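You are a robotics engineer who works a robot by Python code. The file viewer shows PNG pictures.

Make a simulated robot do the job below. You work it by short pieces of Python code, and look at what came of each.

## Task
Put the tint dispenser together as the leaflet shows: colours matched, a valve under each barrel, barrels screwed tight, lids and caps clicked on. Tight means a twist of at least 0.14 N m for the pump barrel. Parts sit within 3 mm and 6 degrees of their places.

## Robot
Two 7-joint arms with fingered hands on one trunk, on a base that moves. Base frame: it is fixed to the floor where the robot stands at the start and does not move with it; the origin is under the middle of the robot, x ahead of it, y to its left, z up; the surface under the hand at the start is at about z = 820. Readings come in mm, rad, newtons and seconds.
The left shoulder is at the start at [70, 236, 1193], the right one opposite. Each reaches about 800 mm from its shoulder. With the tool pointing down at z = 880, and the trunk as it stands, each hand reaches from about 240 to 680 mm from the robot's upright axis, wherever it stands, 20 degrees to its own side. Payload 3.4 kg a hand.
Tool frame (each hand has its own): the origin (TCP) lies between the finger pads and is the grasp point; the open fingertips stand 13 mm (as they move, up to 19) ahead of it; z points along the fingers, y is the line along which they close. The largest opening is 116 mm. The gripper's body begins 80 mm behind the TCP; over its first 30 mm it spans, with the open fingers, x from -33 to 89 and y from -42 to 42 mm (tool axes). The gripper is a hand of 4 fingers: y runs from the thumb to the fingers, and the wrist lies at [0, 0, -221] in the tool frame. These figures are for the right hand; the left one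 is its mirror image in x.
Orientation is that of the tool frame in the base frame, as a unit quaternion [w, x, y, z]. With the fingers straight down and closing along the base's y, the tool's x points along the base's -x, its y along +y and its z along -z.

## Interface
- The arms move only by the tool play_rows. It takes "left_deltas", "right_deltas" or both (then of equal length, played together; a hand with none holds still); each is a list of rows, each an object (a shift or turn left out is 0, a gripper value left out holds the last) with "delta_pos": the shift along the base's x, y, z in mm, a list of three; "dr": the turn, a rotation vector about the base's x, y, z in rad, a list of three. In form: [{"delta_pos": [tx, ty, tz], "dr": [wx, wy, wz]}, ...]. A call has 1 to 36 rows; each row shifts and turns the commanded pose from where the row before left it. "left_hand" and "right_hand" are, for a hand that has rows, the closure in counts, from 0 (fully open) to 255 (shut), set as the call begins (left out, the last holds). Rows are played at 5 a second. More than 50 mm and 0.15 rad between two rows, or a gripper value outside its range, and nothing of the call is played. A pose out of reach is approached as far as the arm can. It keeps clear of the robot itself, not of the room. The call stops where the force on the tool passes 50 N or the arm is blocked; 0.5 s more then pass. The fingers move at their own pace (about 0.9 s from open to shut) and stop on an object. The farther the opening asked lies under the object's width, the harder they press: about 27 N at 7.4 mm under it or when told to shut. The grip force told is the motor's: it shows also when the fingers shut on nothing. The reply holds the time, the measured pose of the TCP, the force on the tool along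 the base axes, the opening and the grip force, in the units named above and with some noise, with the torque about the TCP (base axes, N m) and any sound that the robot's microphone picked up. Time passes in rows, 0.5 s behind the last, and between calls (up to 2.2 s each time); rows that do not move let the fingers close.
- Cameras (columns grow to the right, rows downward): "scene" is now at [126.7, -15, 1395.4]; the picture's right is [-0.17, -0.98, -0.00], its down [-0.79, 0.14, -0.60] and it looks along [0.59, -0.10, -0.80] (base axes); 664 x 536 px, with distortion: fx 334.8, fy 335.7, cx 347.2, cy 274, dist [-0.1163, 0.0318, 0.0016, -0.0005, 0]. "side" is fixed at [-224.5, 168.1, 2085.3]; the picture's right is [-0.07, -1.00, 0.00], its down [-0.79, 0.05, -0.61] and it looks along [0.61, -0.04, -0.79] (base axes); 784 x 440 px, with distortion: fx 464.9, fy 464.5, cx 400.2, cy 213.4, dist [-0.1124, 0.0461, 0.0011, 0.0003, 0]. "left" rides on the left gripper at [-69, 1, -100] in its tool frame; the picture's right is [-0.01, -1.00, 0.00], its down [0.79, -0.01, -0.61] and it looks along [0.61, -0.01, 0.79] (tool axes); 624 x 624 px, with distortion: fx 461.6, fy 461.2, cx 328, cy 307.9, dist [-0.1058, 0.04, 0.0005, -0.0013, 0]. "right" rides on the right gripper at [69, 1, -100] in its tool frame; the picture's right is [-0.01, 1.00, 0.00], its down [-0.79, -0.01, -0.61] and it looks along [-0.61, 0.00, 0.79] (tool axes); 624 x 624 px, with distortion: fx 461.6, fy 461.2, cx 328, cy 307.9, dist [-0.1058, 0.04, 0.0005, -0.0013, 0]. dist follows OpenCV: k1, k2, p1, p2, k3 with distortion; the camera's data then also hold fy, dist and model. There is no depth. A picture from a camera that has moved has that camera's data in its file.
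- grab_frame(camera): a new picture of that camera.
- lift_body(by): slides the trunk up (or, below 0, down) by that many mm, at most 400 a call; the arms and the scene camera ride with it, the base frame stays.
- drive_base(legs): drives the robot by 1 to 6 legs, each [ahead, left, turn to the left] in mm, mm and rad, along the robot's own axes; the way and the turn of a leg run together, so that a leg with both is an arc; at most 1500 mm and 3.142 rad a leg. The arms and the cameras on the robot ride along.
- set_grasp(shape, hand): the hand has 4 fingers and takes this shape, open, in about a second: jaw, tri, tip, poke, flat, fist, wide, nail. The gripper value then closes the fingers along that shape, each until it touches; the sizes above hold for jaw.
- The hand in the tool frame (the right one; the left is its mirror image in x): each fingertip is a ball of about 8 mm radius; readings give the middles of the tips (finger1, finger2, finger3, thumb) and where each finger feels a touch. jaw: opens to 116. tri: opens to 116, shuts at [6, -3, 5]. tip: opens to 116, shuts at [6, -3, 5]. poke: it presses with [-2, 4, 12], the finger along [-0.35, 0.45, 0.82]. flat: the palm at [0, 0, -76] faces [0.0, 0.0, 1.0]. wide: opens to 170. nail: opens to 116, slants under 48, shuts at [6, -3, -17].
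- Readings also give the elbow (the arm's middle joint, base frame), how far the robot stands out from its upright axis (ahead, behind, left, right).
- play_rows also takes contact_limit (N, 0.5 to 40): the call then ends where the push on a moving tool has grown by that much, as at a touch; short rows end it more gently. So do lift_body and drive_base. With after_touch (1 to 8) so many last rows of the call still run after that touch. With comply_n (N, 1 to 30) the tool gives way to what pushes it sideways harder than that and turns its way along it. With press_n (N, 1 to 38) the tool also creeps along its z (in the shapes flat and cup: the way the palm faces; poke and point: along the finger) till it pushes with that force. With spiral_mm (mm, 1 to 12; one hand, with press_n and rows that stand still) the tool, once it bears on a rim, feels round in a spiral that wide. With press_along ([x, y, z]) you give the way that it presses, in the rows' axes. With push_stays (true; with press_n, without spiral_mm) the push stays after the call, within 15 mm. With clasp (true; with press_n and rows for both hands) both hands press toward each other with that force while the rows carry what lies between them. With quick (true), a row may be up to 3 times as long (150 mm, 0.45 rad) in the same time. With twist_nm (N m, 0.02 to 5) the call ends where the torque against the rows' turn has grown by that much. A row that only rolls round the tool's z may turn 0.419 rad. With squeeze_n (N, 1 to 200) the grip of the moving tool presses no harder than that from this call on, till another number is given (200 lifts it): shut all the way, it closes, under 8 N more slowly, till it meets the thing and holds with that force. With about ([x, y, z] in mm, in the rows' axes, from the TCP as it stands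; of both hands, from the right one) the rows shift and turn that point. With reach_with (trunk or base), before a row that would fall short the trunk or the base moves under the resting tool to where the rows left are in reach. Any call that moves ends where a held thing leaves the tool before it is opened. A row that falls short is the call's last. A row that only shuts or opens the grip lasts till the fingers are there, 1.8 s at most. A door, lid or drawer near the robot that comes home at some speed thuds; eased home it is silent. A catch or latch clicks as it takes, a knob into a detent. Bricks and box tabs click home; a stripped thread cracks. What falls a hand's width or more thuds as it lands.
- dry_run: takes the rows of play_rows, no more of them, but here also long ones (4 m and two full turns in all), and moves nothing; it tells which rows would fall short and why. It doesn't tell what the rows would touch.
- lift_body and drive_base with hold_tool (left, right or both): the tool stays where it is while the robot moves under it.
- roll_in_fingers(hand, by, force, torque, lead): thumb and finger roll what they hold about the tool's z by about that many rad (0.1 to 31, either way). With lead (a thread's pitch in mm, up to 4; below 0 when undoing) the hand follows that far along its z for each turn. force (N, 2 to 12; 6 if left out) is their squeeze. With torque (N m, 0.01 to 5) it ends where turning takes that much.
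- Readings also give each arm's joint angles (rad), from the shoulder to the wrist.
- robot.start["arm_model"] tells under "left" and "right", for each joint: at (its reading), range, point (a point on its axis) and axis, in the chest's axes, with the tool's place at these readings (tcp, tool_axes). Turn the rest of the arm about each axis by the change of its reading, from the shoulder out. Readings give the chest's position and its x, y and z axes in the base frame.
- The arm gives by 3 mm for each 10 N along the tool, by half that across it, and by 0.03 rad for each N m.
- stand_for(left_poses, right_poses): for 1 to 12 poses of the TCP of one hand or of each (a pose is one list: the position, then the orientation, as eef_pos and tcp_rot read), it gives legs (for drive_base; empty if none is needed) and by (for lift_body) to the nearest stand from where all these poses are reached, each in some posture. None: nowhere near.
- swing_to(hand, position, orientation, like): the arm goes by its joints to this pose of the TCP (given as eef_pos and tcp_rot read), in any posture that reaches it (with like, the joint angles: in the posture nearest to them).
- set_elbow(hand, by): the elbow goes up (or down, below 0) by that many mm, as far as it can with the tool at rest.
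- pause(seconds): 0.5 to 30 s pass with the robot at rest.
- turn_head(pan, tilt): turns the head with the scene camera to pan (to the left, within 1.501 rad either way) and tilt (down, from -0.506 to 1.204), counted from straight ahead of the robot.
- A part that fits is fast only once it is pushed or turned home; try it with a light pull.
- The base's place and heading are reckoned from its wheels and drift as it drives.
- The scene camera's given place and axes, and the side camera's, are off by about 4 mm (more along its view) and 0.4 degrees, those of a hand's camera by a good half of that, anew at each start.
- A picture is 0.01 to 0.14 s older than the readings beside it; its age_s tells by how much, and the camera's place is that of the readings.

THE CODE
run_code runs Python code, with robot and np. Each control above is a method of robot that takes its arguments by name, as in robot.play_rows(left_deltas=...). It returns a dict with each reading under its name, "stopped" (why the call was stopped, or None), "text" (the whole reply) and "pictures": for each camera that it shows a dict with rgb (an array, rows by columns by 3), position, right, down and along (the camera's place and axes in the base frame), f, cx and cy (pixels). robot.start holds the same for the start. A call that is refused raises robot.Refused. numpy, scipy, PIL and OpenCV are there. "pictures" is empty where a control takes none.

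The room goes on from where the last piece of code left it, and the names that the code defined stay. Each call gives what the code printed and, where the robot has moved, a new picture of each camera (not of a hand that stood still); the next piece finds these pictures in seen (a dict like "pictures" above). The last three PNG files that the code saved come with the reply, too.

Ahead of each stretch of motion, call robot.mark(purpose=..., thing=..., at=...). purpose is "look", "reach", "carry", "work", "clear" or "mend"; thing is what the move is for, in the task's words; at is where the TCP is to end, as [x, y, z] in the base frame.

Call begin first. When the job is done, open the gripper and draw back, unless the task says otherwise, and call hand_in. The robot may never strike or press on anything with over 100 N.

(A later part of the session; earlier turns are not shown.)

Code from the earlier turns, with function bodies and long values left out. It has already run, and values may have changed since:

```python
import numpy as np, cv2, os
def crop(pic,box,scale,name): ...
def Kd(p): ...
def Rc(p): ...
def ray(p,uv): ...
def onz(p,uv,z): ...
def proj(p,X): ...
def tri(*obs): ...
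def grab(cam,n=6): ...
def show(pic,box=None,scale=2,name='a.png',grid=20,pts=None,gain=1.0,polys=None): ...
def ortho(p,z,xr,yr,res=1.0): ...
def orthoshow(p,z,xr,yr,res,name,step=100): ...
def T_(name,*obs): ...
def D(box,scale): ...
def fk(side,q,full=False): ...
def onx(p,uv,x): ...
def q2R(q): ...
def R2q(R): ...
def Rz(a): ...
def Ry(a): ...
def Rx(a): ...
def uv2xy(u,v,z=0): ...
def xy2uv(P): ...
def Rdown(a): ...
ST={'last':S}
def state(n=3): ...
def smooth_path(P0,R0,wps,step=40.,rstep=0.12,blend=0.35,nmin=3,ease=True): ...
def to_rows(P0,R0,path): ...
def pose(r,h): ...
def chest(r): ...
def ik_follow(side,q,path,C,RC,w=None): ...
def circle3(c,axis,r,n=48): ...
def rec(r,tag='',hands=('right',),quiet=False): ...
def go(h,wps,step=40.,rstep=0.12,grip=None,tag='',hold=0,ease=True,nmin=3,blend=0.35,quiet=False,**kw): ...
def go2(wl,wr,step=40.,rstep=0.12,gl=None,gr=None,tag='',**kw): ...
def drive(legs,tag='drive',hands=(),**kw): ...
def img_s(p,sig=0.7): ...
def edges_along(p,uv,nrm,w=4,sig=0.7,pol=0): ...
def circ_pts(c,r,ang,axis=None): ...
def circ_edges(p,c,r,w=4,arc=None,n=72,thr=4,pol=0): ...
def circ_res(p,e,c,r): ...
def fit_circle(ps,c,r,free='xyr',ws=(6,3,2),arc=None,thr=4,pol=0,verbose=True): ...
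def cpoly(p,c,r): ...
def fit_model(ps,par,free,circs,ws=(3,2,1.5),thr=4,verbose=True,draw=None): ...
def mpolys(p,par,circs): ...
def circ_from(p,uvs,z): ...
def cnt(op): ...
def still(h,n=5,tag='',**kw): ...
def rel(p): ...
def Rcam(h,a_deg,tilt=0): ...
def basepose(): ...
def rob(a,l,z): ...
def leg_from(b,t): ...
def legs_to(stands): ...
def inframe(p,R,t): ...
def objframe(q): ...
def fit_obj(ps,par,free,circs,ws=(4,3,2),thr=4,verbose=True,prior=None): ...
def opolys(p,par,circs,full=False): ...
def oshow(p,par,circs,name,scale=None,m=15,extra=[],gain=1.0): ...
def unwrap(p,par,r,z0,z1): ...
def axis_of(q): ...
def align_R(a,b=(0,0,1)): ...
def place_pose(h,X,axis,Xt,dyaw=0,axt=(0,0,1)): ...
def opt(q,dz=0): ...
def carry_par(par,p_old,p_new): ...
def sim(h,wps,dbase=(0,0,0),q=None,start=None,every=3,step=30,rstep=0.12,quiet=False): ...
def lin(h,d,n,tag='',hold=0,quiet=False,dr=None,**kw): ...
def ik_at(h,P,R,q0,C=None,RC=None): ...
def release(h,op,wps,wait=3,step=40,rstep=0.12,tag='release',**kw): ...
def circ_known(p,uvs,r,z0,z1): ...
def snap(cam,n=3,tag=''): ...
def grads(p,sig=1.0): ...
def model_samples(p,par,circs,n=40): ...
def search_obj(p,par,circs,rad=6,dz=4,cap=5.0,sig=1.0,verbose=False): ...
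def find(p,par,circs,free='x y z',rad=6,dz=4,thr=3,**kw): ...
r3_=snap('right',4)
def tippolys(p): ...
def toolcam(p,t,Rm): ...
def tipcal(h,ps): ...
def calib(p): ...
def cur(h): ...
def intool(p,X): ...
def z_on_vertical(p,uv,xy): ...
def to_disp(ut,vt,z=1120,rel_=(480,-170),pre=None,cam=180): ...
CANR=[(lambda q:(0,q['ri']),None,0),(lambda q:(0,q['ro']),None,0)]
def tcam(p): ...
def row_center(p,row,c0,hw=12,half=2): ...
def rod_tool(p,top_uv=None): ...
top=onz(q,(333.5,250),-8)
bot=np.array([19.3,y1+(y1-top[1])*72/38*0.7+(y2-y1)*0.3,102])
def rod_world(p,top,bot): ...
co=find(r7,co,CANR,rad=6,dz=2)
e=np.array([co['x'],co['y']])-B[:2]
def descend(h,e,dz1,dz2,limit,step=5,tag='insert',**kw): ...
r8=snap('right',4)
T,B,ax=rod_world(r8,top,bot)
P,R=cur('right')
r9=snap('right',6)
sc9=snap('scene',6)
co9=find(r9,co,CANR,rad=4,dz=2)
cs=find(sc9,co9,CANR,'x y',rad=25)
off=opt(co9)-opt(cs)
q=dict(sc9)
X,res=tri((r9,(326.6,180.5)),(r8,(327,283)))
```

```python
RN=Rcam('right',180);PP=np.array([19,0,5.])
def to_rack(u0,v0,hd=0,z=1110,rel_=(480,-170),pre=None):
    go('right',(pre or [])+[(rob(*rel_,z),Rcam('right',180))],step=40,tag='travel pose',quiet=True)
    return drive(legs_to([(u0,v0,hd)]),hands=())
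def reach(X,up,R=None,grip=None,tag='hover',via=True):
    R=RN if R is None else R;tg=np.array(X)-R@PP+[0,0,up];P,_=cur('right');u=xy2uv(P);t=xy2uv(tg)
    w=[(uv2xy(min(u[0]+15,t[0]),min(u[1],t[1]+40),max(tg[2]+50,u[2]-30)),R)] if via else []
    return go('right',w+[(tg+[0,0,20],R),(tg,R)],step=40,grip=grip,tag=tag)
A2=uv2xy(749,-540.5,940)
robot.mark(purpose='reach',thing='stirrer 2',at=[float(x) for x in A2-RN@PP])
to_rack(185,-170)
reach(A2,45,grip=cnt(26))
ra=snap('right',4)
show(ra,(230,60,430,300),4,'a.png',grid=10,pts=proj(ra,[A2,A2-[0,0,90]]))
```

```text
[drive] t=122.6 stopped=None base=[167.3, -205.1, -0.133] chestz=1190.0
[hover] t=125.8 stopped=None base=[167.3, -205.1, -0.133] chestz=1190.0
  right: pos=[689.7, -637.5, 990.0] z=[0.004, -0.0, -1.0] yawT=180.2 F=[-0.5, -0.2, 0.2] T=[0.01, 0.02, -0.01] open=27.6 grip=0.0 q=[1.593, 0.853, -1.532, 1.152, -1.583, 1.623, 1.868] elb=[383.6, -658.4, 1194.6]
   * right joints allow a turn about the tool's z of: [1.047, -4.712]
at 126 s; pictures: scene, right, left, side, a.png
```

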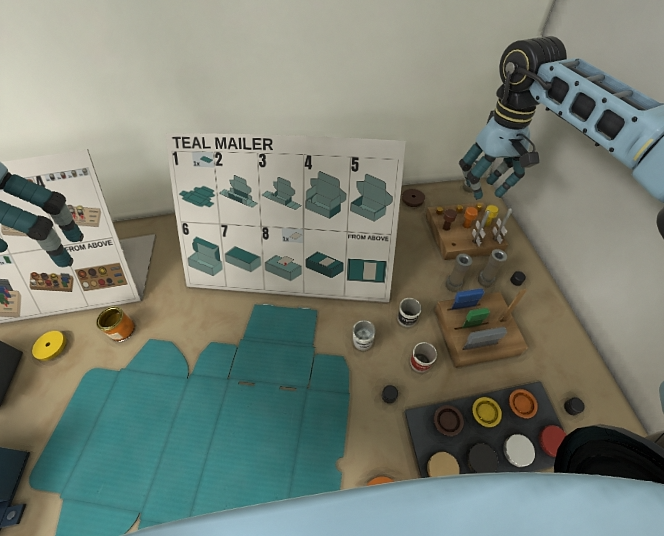

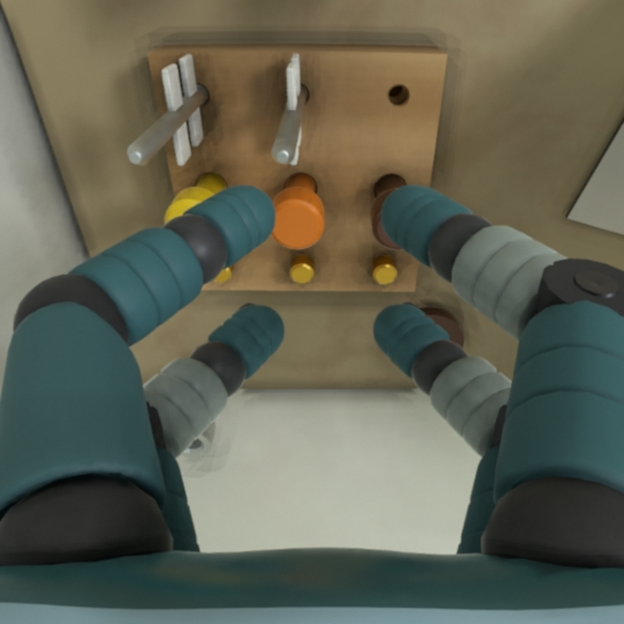

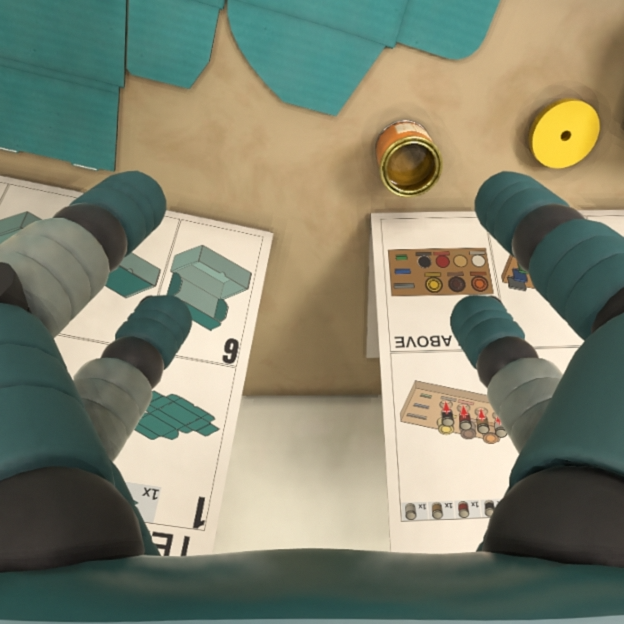

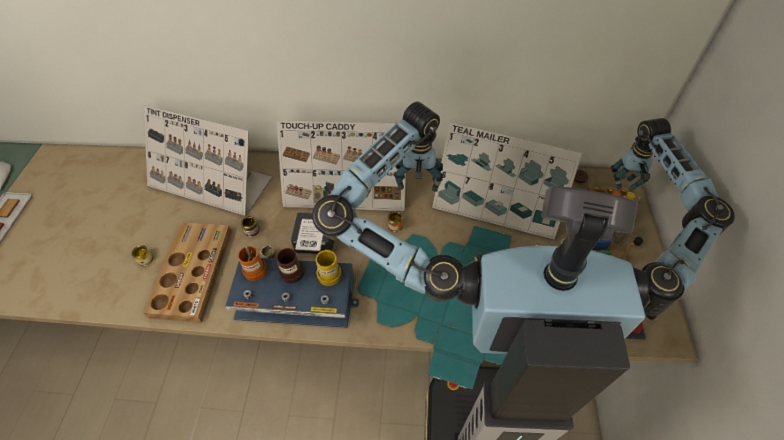

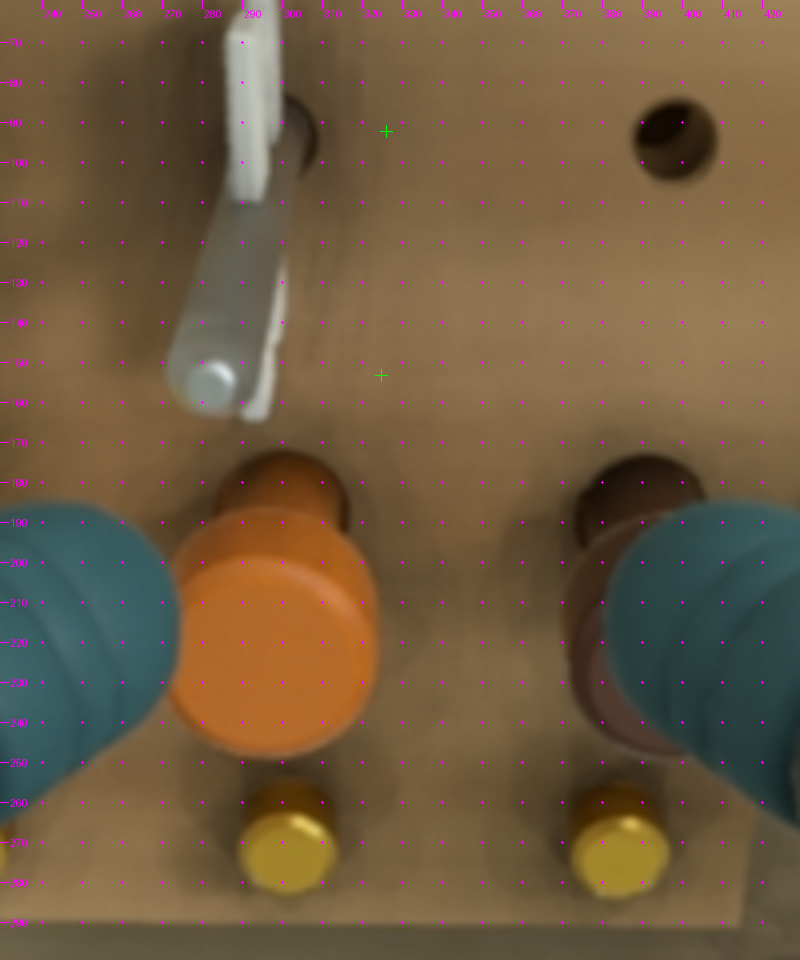

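```python
h1=onz(ra,(398,94.5),851);h2=onz(ra,(298,94),851);print(np.linalg.norm(h1-h2),xy2uv(h2),z_on_vertical(ra,(282,156),h2))
X=onz(ra,(282,156),941.5);print(xy2uv(X))
DR={'rack':xy2uv(X)[:2]-[749,-540.5],'disp':xy2uv(opt(co9))[:2]-[411,605]};print(DR)
def pinch_at(X,depth,R=None,grip=None,step=18):
    R=RN if R is None else R;tg=np.array(X)-[0,0,depth]-R@PP
    robot.mark(purpose='reach',thing=ST.get('thing','part'),at=[float(x) for x in tg])
    return go('right',[(tg+[0,0,min(22,cur('right')[0][2]-tg[2]-8)],R),(tg,R)],step=step,grip=grip,tag='down')
ST['thing']='stirrer 2'
pinch_at(X,11)
rb_=snap('right',4)
def top_find(p,uv0,r=8.5):
    "centre of the rod's flat top, by matching the first rod's picture"
    T=r3_['rgb'][232:256,317:342];u,v=int(uv0[0]),int(uv0[1]);W=p['rgb'][v-32:v+32,u-32:u+33]
    m=cv2.matchTemplate(W,T,cv2.TM_CCOEFF_NORMED);_,s_,_,(i,j)=cv2.minMaxLoc(m);return np.array([u-32+i+12.,v-32+j+11.5]),s_
uv,s_=top_find(rb_,(329,238));Xt=intool(rb_,onz(rb_,uv,941.5));print(uv,s_,Xt)
show(rb_,(260,70,400,280),3,'a.png',grid=10,pts=[uv])
```

```text
49.30004618922372 [ 749.5 -554.4  851. ] (np.float64(941.142602268003), np.float64(0.33755138045574085))
[ 749.3 -554.6  941.5]
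{'rack': array([  0.3, -14.1]), 'disp': array([-1.8, -9.8])}
[down] t=127.5 stopped=None base=[167.3, -205.1, -0.133] chestz=1190.0
  right: pos=[686.5, -651.9, 935.1] z=[0.0, 0.0, -1.0] yawT=179.8 F=[0.5, -0.4, 0.4] T=[-0.02, 0.0, -0.01] open=27.6 grip=0.0 q=[1.494, 0.86, -1.55, 1.115, -1.6, 1.515, 1.833] elb=[380.3, -661.3, 1176.5]
   * right joints allow a turn about the tool's z of: [1.047, -4.712]
[321.  235.5] 0.9071213603019714 [19.5 -1.6 -6.6]
at 127 s; pictures: scene, right, side, a.png
```

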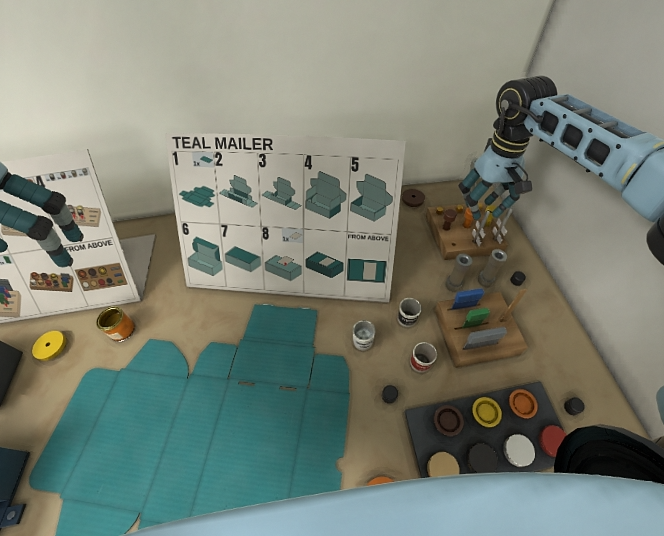

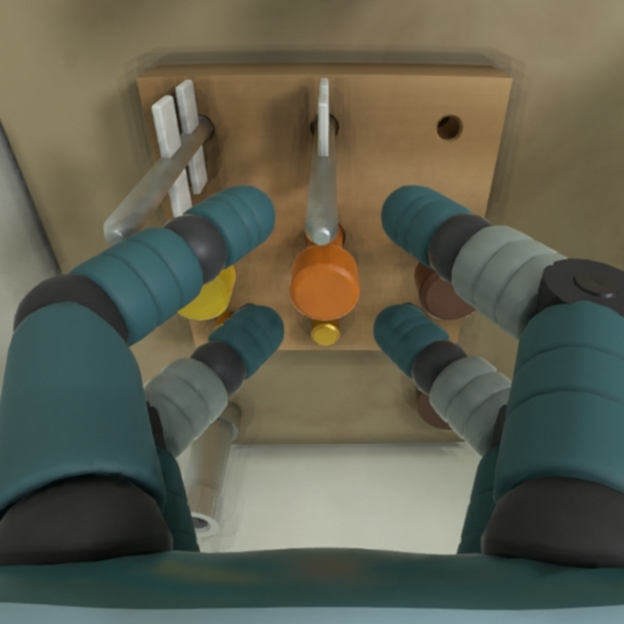

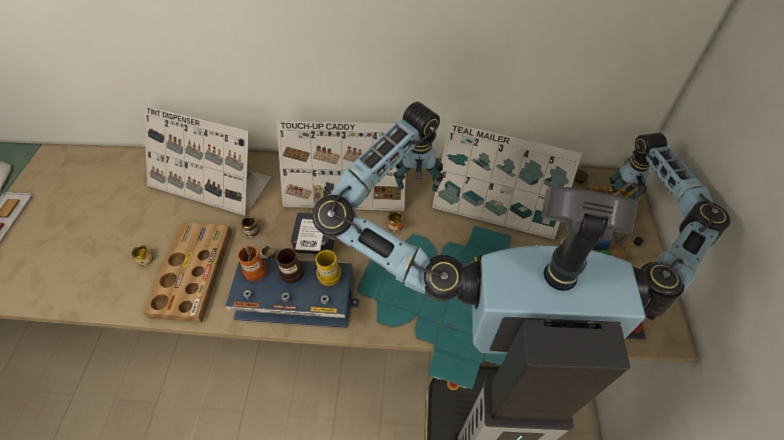

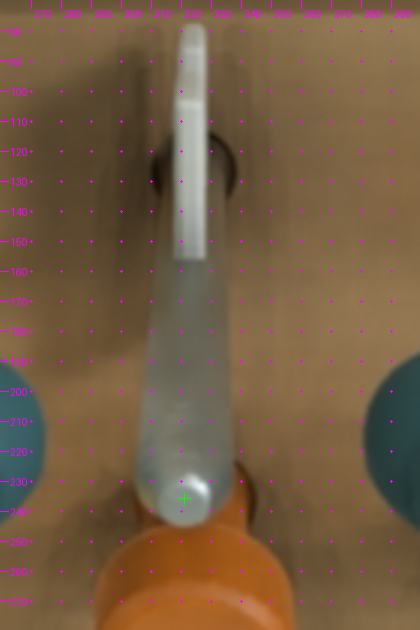

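```python
def close_at(h,shift_tool,sq,n=4,tag='close'):
    R=cur(h)[1];d=R@np.array(shift_tool,float)
    rows=[{'delta_pos':[float(x) for x in d]}]+[{'delta_pos':[0,0,0]}]*(n-1)
    return rec(robot.play_rows(**{h+'_deltas':rows,h+'_hand':255},squeeze_n=sq),tag,(h,))
close_at('right',[0.3,-2.0,0],10)
rc_=snap('right',3);uv,s_=top_find(rc_,(329,240));print(uv,s_,intool(rc_,onz(rc_,uv,941.5)))
ztop=intool(rc_,onz(rc_,uv,941.5))[2]
ok=ST['last'].get('right_touch');print(ok)
vt=495+DR['disp'][1]-8;ut=411+DR['disp'][0]
robot.mark(purpose='carry',thing='stirrer 2',at=[float(x) for x in uv2xy(ut+19,vt,1020)])
lin('right',[0,0,48],5,'lift',quiet=True)
rd_=snap('right',3);uv,s_=top_find(rd_,(329,240));print(uv,s_)
if s_>0.6:
    to_disp(ut,vt)
    re_=snap('right',4)
    X0=uv2xy(ut,vt,1000)
    cbn=find(re_,dict(co9,x=X0[0],y=X0[1],z=1000),CANR,rad=22,dz=2,thr=2)
    oshow(re_,cbn,CANR,'a.png',scale=3,m=40,gain=1.4)
    print(top_find(re_,(329,240)),rod_tool(re_))
```

```text
[close] t=128.9 stopped=None base=[167.3, -205.1, -0.133] chestz=1190.0
  right: pos=[685.5, -653.8, 935.8] z=[0.002, -0.0, -1.0] yawT=179.8 F=[0.3, 0.2, -0.2] T=[0.02, -0.01, 0.02] open=5.3 grip=2.7 q=[1.494, 0.866, -1.548, 1.117, -1.6, 1.515, 1.829] elb=[380.3, -661.4, 1176.0]
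   * left_mean force: [0.19, -0.2, -0.09]
   * right_mean force: [-0.23, -0.17, 0.04]
   * right joints allow a turn about the tool's z of: [1.047, -4.712]
[321.  238.5] 0.7968069314956665 [18.3 -1.6 -5.9]
None
[320.  250.5] 0.5678064823150635
at 130 s; pictures: scene, right, side
```

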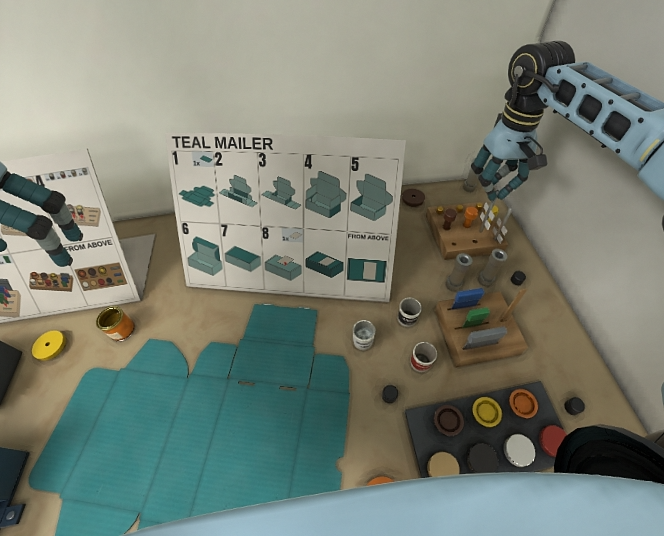

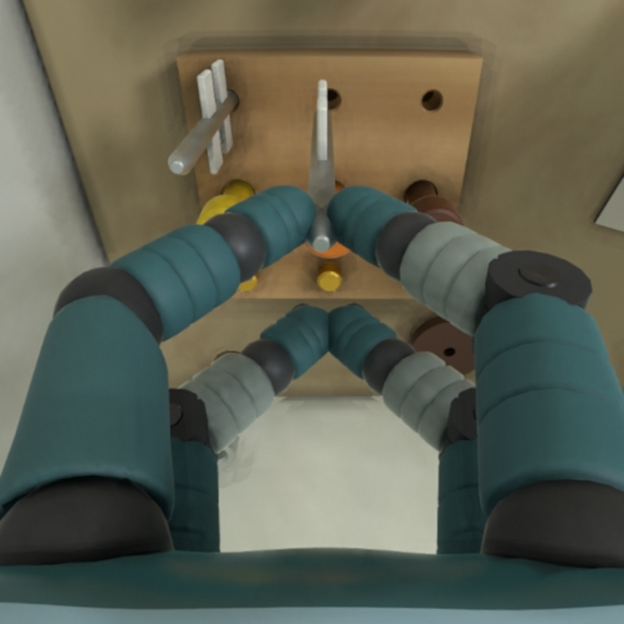

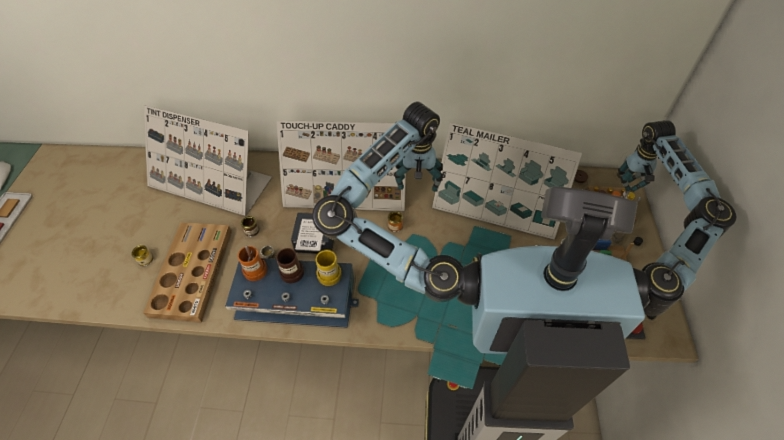

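```python
L=ST['last'];print(L['right_opening'],L['right_finger_force'],L.get('right_touch'))
if L.get('right_touch'):
    to_disp(ut,vt)
    re_=snap('right',4)
    X0=uv2xy(ut,vt,1000)
    cbn=find(re_,dict(co9,x=X0[0],y=X0[1],z=1000),CANR,rad=22,dz=2,thr=2)
    show(re_,(240,20,420,270),4,'a.png',grid=10,polys=opolys(re_,cbn,CANR),gain=1.3)
```

```text
4.2 10.2 [[18.2, 2.5, 3.9], None, None, [17.5, -5.2, 4.2]]
[drive] t=137.6 stopped=None base=[33.4, 649.6, -0.126] chestz=1192.5
  right: pos=[484.5, 420.1, 1120.4] z=[-0.004, 0.002, -1.0] yawT=180.5 F=[-0.3, 0.7, 0.5] T=[0.0, -0.01, 0.02] open=3.9 grip=4.1 q=[1.868, 0.719, -1.501, 1.632, -1.323, 1.819, 2.522] elb=[260.9, 222.5, 1261.8]
   * right_touch: [[17.5, 1.8, 3.9], -, -, [16.7, -5.8, 4.0]]
{'x': 475.38, 'y': 414.04, 'z': 1000.49, 'ri': 25.0, 'ro': 28.0, 'h': 88.0} n 87 inl 83 med 0.14
at 138 s; pictures: scene, right, left, side, a.png
```

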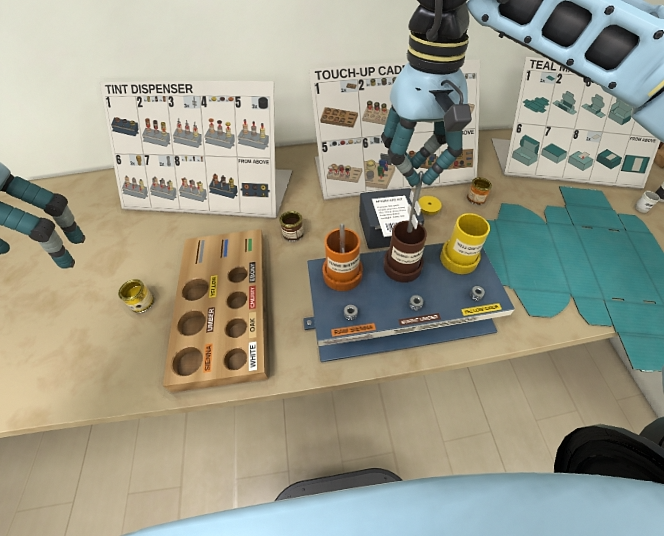

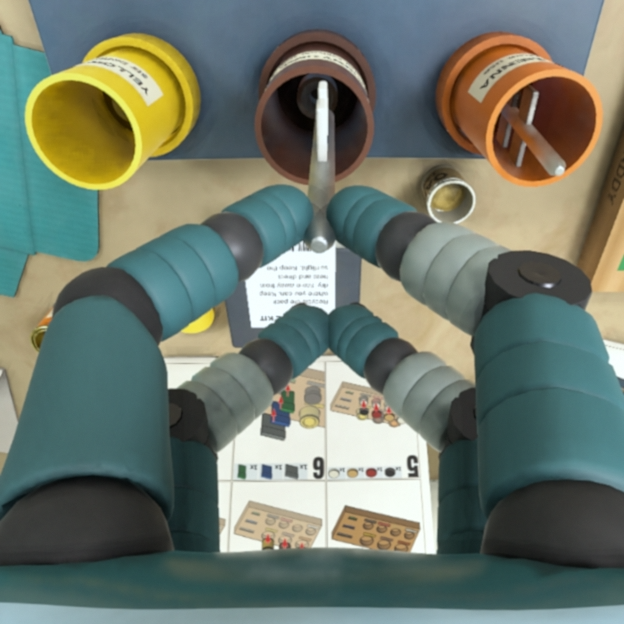

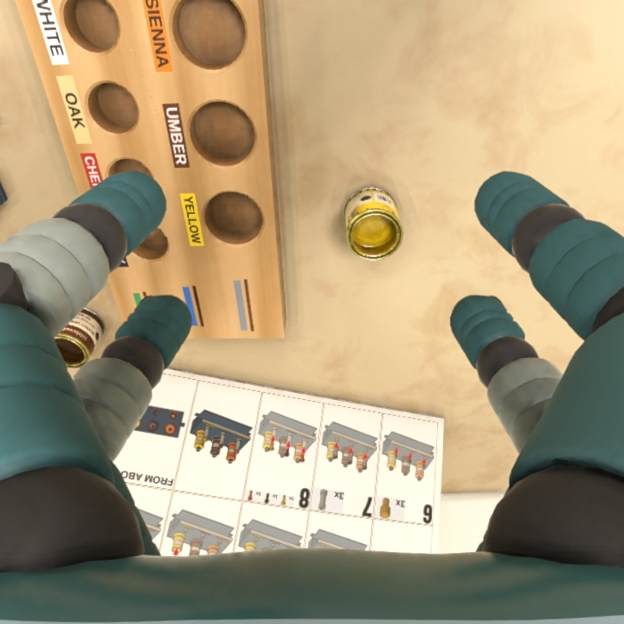

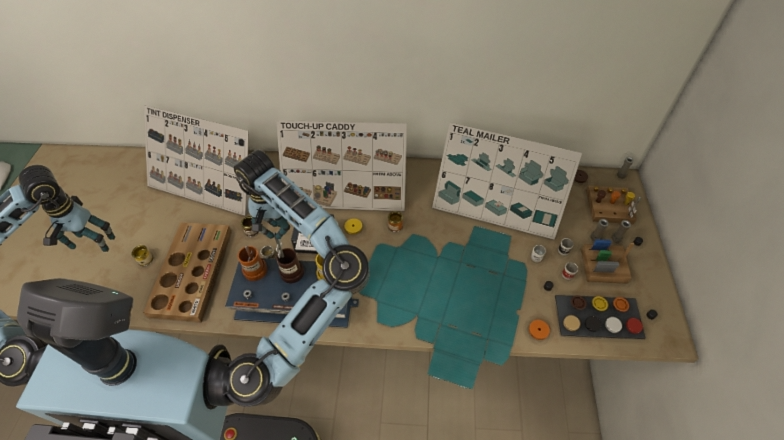

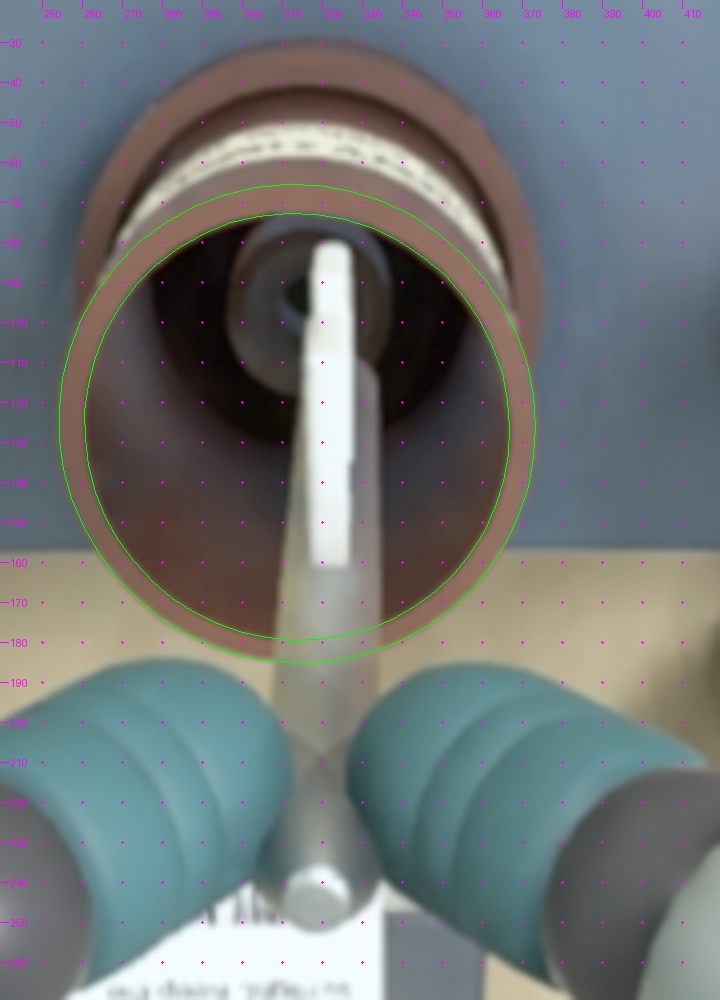

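```python
from scipy.optimize import brentq
q=tcam(re_)
Lp=brentq(lambda L:onz(q,(328,80),-8+L)[0]-20-18.85,60,110);print('Lp',Lp)
def rod_from(p,top_uv,pad_uv,end_col,ztop):
    q=tcam(p);top=onz(q,top_uv,ztop);c=onz(q,pad_uv,ztop+Lp);bot=np.array([top[0]+(c[0]-20-top[0])*110/Lp,onz(q,(end_col,118),ztop+110)[1],ztop+110]);print('rod tool',top,bot);return top,bot
def set_rod(p,can,top,bot,name):
    T,B,ax=rod_world(p,top,bot)
    Pn,Rn2=place_pose('right',B,ax,[can['x'],can['y'],can['z']-10])
    robot.mark(purpose='carry',thing=name,at=[float(Pn[0]),float(Pn[1]),float(Pn[2]-72)])
    go('right',[(Pn+[0,0,18],Rn2),(Pn,Rn2)],step=15,tag='mouth',quiet=True)
    p2=snap('right',3);can=find(p2,can,CANR,rad=6,dz=2,thr=2)
    T,B,ax=rod_world(p2,top,bot);e=np.array([can['x'],can['y']])-B[:2];print('err',e)
    if np.linalg.norm(e)>4: return can,None
    descend('right',e,8,T[2]-8-(can['z']+28.5),2.5)
    p3=snap('right',3);can=find(p3,can,CANR,rad=4,dz=2,thr=2);T,B,ax=rod_world(p3,top,bot);print('top over rim',xy2uv(T-opt(can)))
    return can,p3
top,bot=rod_from(re_,(318.5,244.5),(322.5,79.5),325,-5.9)
cbn,p3=set_rod(re_,cbn,top,bot,'stirrer 2')
```

```text
Lp 78.19421661063949
rod tool [16.8 -2.2 -5.9] [ 19.4  -1.4 104.1]
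{'x': 475.0, 'y': 414.02, 'z': 999.96, 'ri': 25.0, 'ro': 28.0, 'h': 88.0} n 87 inl 83 med 0.13
err [ 0.5 -1.1]
[insert] t=143.7 stopped=None base=[33.3, 649.5, -0.126] chestz=1192.9
  right: pos=[492.8, 413.9, 1021.4] z=[0.025, -0.01, -1.0] yawT=180.6 F=[-0.6, 0.0, -0.5] T=[-0.04, -0.02, 0.0] open=1.4 grip=0.0 q=[1.705, 0.782, -1.585, 1.738, -1.489, 1.625, 2.527] elb=[260.7, 210.9, 1224.3]
   * right joints allow a turn about the tool's z of: [0.524, -5.411]
{'x': 476.3, 'y': 414.38, 'z': 1000.36, 'ri': 25.0, 'ro': 28.0, 'h': 88.0} n 75 inl 64 med 0.24
top over rim [-0.2 -0.6 26.8]
at 144 s; pictures: scene, right, side
```

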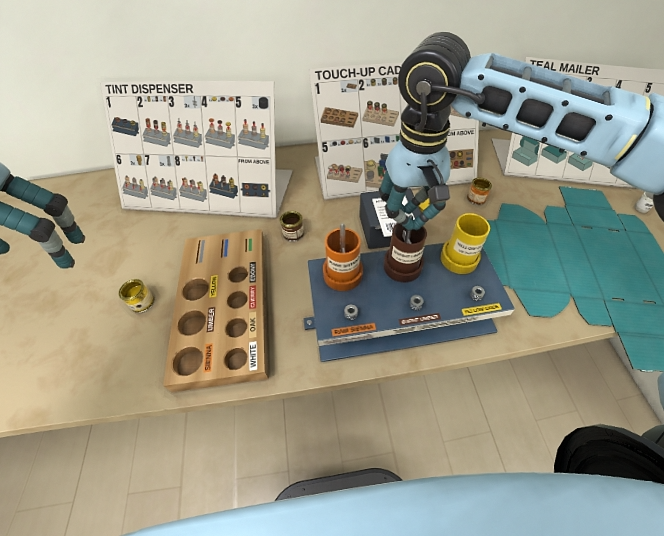

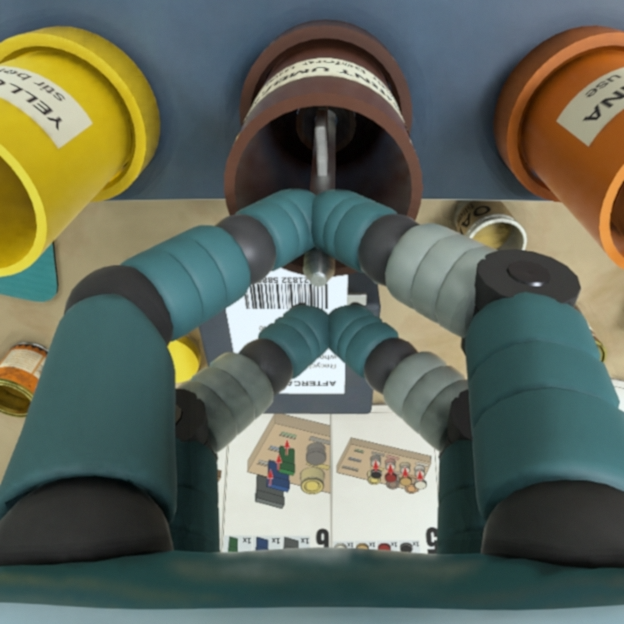

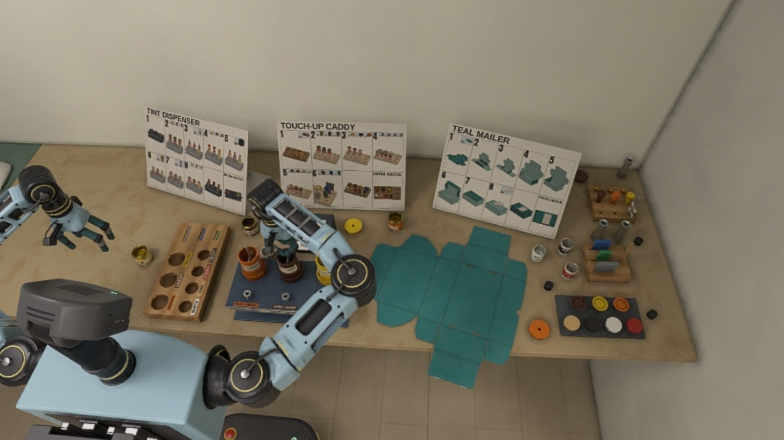

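```python
def rod_check(can,p_low,uv_low):
    p=snap('right',4);c=find(p,can,CANR,rad=5,dz=2,thr=2,verbose=False)
    g=proj(p,opt(c)+uv2xy(8,0,27));uv,s_=top_find2(p,g)
    X,res=tri((p,uv),(p_low,uv_low));print('rod top rel',xy2uv(X-opt(c)),res,uv,round(s_,2),'at z27',xy2uv(onz(p,uv,c['z']+27)-opt(c)));return p,c,uv
def top_find2(p,uv0):
    T=r9['rgb'][170:189,317:337].astype(np.float32).mean(-1);u,v=int(uv0[0]),int(uv0[1]);W=p['rgb'][v-40:v+30,u-35:u+36].astype(np.float32).min(-1)
    T=r9['rgb'][170:189,317:337].astype(np.float32).min(-1)
    m=cv2.matchTemplate(W,T,cv2.TM_CCOEFF_NORMED);_,s_,_,(i,j)=cv2.minMaxLoc(m);return np.array([u-35+i+9.6,v-40+j+10.5]),s_
P,R=cur('right')
robot.mark(purpose='clear',thing='stirrer 2',at=[float(x) for x in rob(480,-170,1110)])
release('right',26,[(P+[0,0,35],R),(P+[0,0,65],RN)],wait=2,step=30)
pk,cbn,uv=rod_check(cbn,p3,(318.5,277))
show(pk,(240,20,420,230),3,'a.png',grid=0,pts=[uv],gain=1.3)
DR['disp']=xy2uv(opt(cbn))[:2]-[411,495];print(DR)
```

```text
[release] t=146.0 stopped=None base=[33.3, 649.5, -0.126] chestz=1193.0
  right: pos=[492.7, 414.0, 1086.8] z=[-0.002, 0.0, -1.0] yawT=180.0 F=[-0.3, -0.9, 0.4] T=[0.02, -0.01, 0.02] open=26.3 grip=0.0 q=[1.799, 0.74, -1.513, 1.646, -1.386, 1.766, 2.506] elb=[264.1, 218.8, 1243.5]
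   * right joints allow a turn about the tool's z of: [0.524, -5.411]
rod top rel [ 8.4 -0.2 30. ] [0.2 0.2] [324.6 177.5] 0.99 at z27 [ 9.5  0.  27. ]
{'rack': array([  0.3, -14.1]), 'disp': array([  5. , -20.9])}
at 146 s; pictures: scene, right, side, a.png
```

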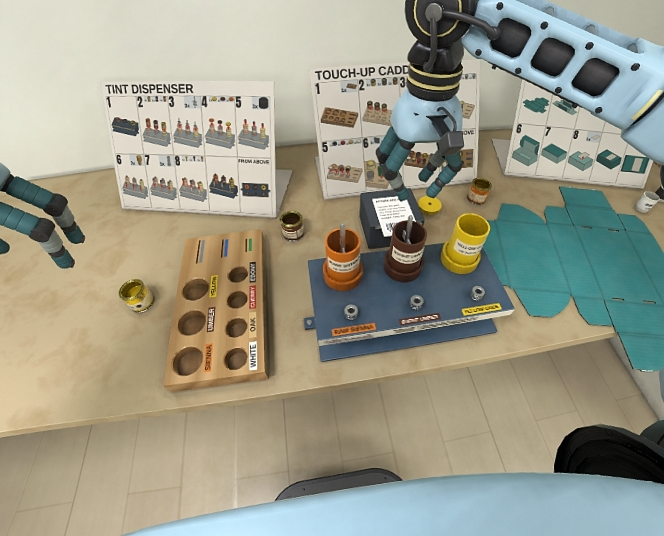

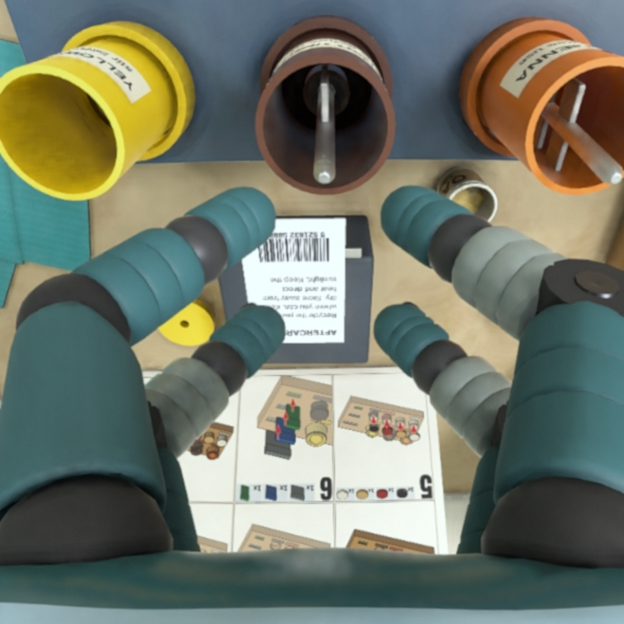

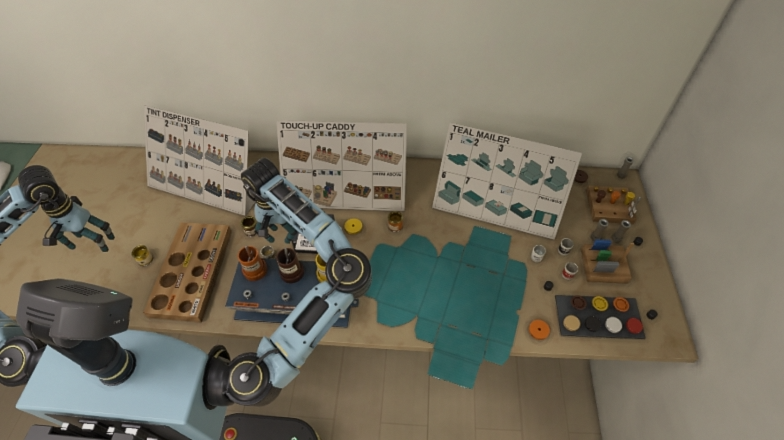

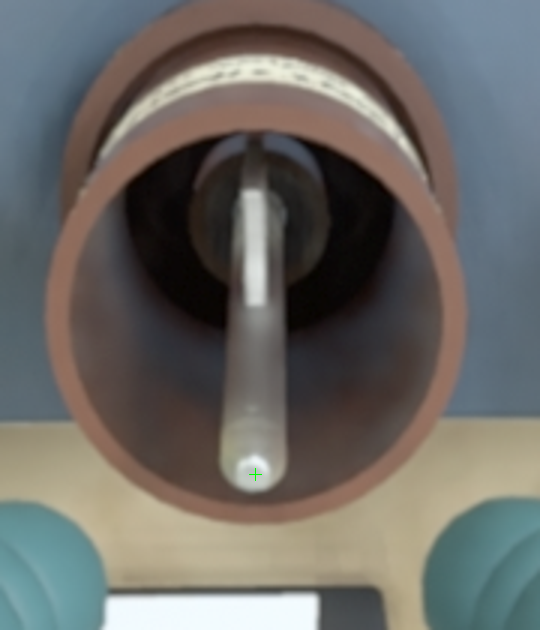

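```python
dr=np.array([0,-24.])
A3=uv2xy(749+dr[0],-590+dr[1],941)
ST['thing']='stirrer 3'
robot.mark(purpose='reach',thing='stirrer 3',at=[float(x) for x in A3-RN@PP])
to_rack(188+dr[0],-170+dr[1])
reach(A3,45,grip=cnt(26))
ra=snap('right',4)
uv,s_=top_find2(ra,proj(ra,A3)+[0,5]);print(uv,s_)
show(ra,(230,50,430,300),3,'a.png',grid=10,pts=[uv])
```

```text
[drive] t=152.2 stopped=None base=[165.5, -221.2, -0.139] chestz=1192.7
[hover] t=155.3 stopped=None base=[165.5, -221.2, -0.139] chestz=1192.7
  right: pos=[680.3, -711.5, 990.4] z=[-0.002, 0.0, -1.0] yawT=180.2 F=[0.8, 0.1, 0.4] T=[0.02, 0.01, 0.01] open=26.3 grip=0.1 q=[1.597, 0.878, -1.545, 1.004, -1.581, 1.616, 1.695] elb=[373.8, -679.9, 1196.2]
   * right joints allow a turn about the tool's z of: [1.222, -4.712]
[307.6 177.5] 0.6151623129844666
at 155 s; pictures: scene, right, left, side, a.png
```

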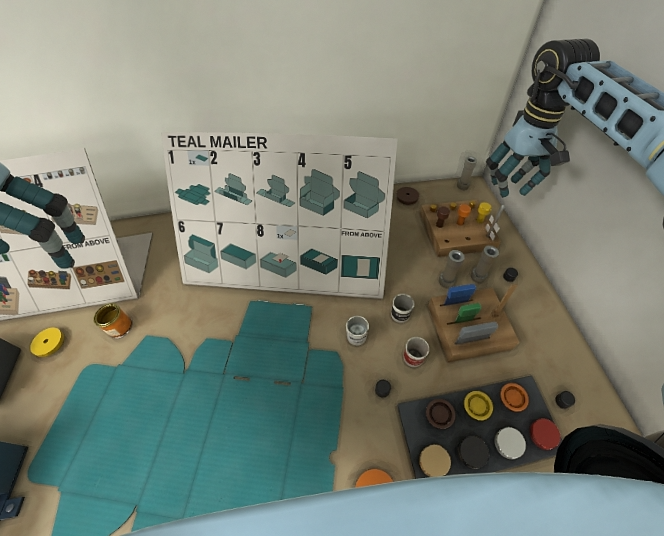

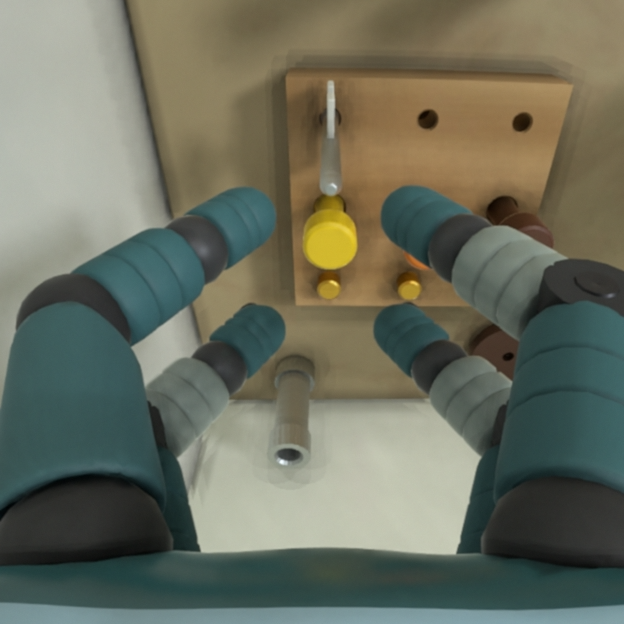

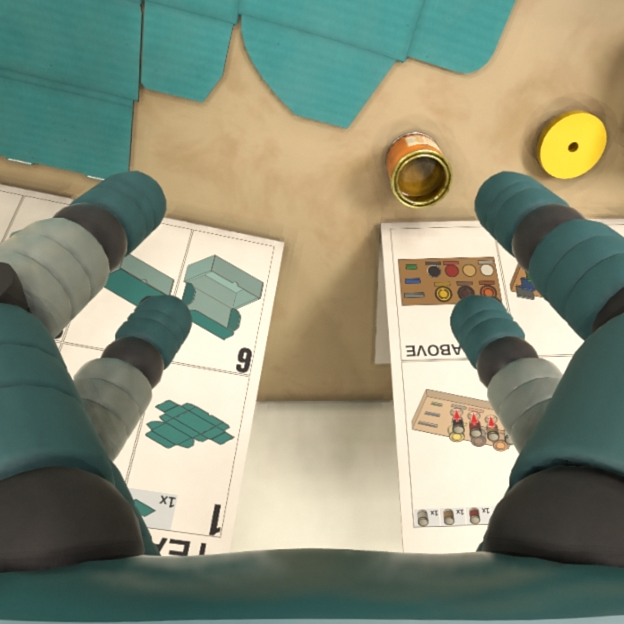

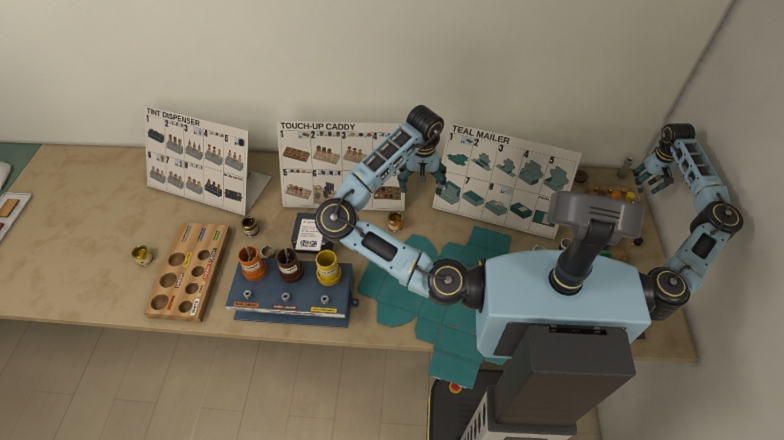

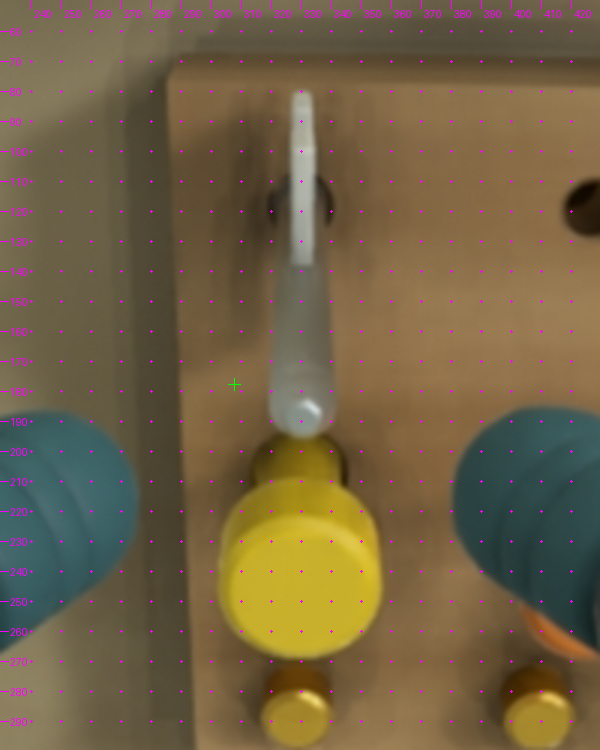

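```python
X=onz(ra,(330.5,188.7),941.5);h3=onz(ra,(329.7,119),851);print(xy2uv(X),xy2uv(h3))
DR['rack']=xy2uv(X)[:2]-[749,-590]
pinch_at(X+uv2xy(0.5,0,0),11.5)
rb_=snap('right',4)
uv,s_=top_find(rb_,(329,238));Xt=intool(rb_,onz(rb_,uv,941.5));print(uv,s_,Xt)
show(rb_,(260,70,400,280),3,'a.png',grid=10,pts=[uv])
```

```text
[ 762.1 -613.7  941.5] [ 762.5 -613.7  851. ]
[down] t=157.2 stopped=None base=[165.5, -221.2, -0.139] chestz=1192.7
  right: pos=[692.1, -712.0, 935.1] z=[-0.002, 0.002, -1.0] yawT=179.8 F=[0.2, 0.0, 0.6] T=[0.01, -0.01, 0.02] open=26.3 grip=0.2 q=[1.494, 0.805, -1.555, 0.888, -1.587, 1.504, 1.658] elb=[389.4, -667.4, 1177.6]
   * right joints allow a turn about the tool's z of: [1.222, -4.538]
[324.  233.5] 0.7456356883049011 [20.  -0.9 -6.4]
at 157 s; pictures: scene, right, side, a.png
```

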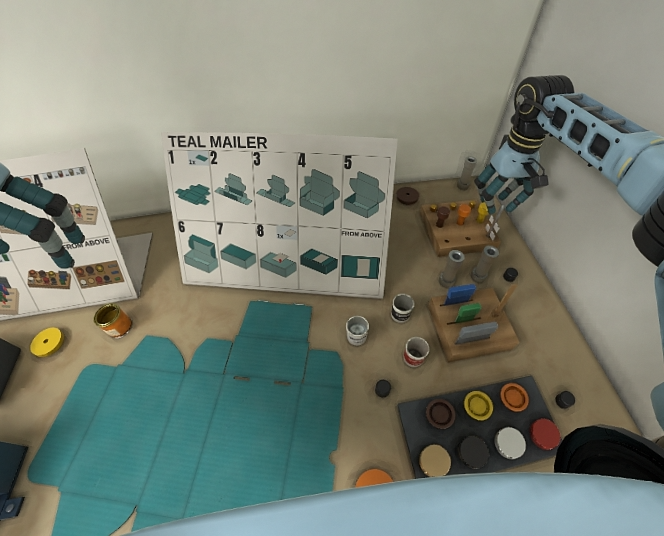

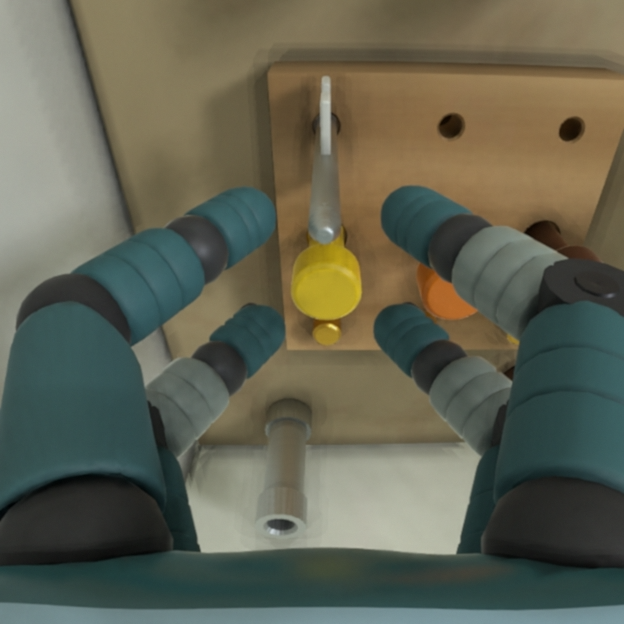

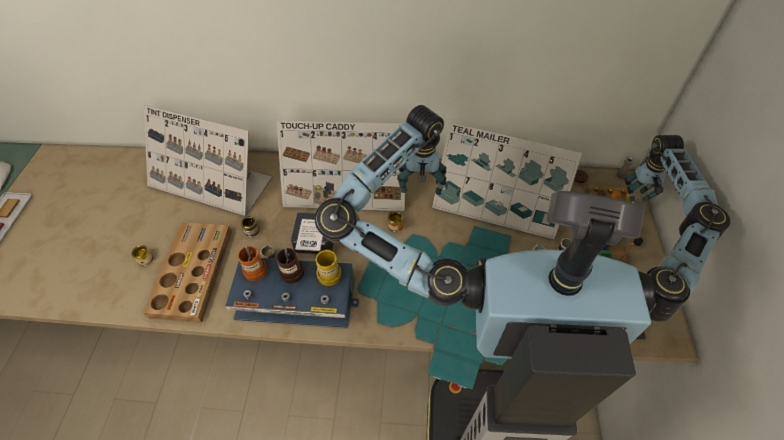

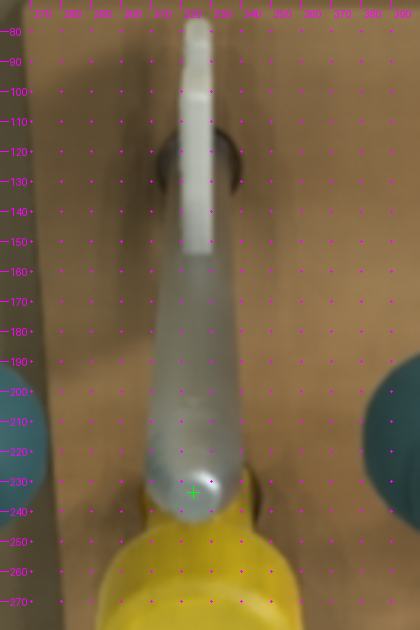

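```python
still('right',5,'close',right_hand=255,squeeze_n=10)
vt=385+DR['disp'][1]-8;ut=411+DR['disp'][0]+3
robot.mark(purpose='carry',thing='stirrer 3',at=[float(x) for x in uv2xy(ut+19,vt,1020)])
lin('right',[0,0,48],5,'lift')
if ST['last'].get('right_touch'):
    to_disp(ut,vt)
    re_=snap('right',4)
    X0=uv2xy(ut,vt,1000)
    cyn=find(re_,dict(co9,x=X0[0],y=X0[1],z=1000),CANR,rad=22,dz=2,thr=2)
    show(re_,(240,20,420,270),4,'a.png',grid=10,polys=opolys(re_,cyn,CANR))
```

```text
[close] t=159.0 stopped=None base=[165.5, -221.2, -0.139] chestz=1192.7
  right: pos=[692.1, -712.1, 934.9] z=[-0.002, 0.002, -1.0] yawT=179.7 F=[-0.6, 0.7, -0.5] T=[-0.03, 0.03, 0.01] open=3.5 grip=9.9 q=[1.494, 0.805, -1.555, 0.888, -1.587, 1.504, 1.66] elb=[389.4, -667.4, 1177.6]
   * left_mean force: [0.02, 0.16, -0.13]
   * right_mean force: [0.08, 0.0, -0.05]
   * right_touch: [[17.5, 4.0, 3.1], -, -, [18.4, -4.4, 4.4]]
   * right joints allow a turn about the tool's z of: [1.222, -4.538]
[lift] t=160.5 stopped=None base=[165.5, -221.2, -0.139] chestz=1192.1
  right: pos=[692.2, -709.7, 982.8] z=[-0.002, 0.002, -1.0] yawT=179.7 F=[1.3, 0.4, -0.2] T=[-0.01, 0.02, 0.0] open=3.3 grip=10.0 q=[1.609, 0.81, -1.597, 0.897, -1.55, 1.587, 1.663] elb=[386.5, -669.2, 1198.8]
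   * right_touch: [[17.6, 3.0, 4.5], -, -, [18.6, -4.7, 3.7]]
   * right joints allow a turn about the tool's z of: [1.222, -4.538]
[drive] t=168.1 stopped=None base=[19.2, 531.8, -0.137] chestz=1194.0
  right: pos=[468.3, 293.5, 1121.1] z=[-0.002, 0.0, -1.0] yawT=180.5 F=[0.0, 0.9, 0.4] T=[-0.02, 0.03, -0.01] open=3.3 grip=10.3 q=[1.874, 0.733, -1.508, 1.646, -1.321, 1.815, 2.517] elb=[244.9, 96.7, 1260.5]
   * right_touch: [[17.9, 4.7, 4.0], -, -, [17.8, -3.4, 4.2]]
{'x': 462.94, 'y': 301.94, 'z': 1000.57, 'ri': 25.0, 'ro': 28.0, 'h': 88.0} n 90 inl 82 med 0.26
at 168 s; pictures: scene, right, left, side, a.png
```

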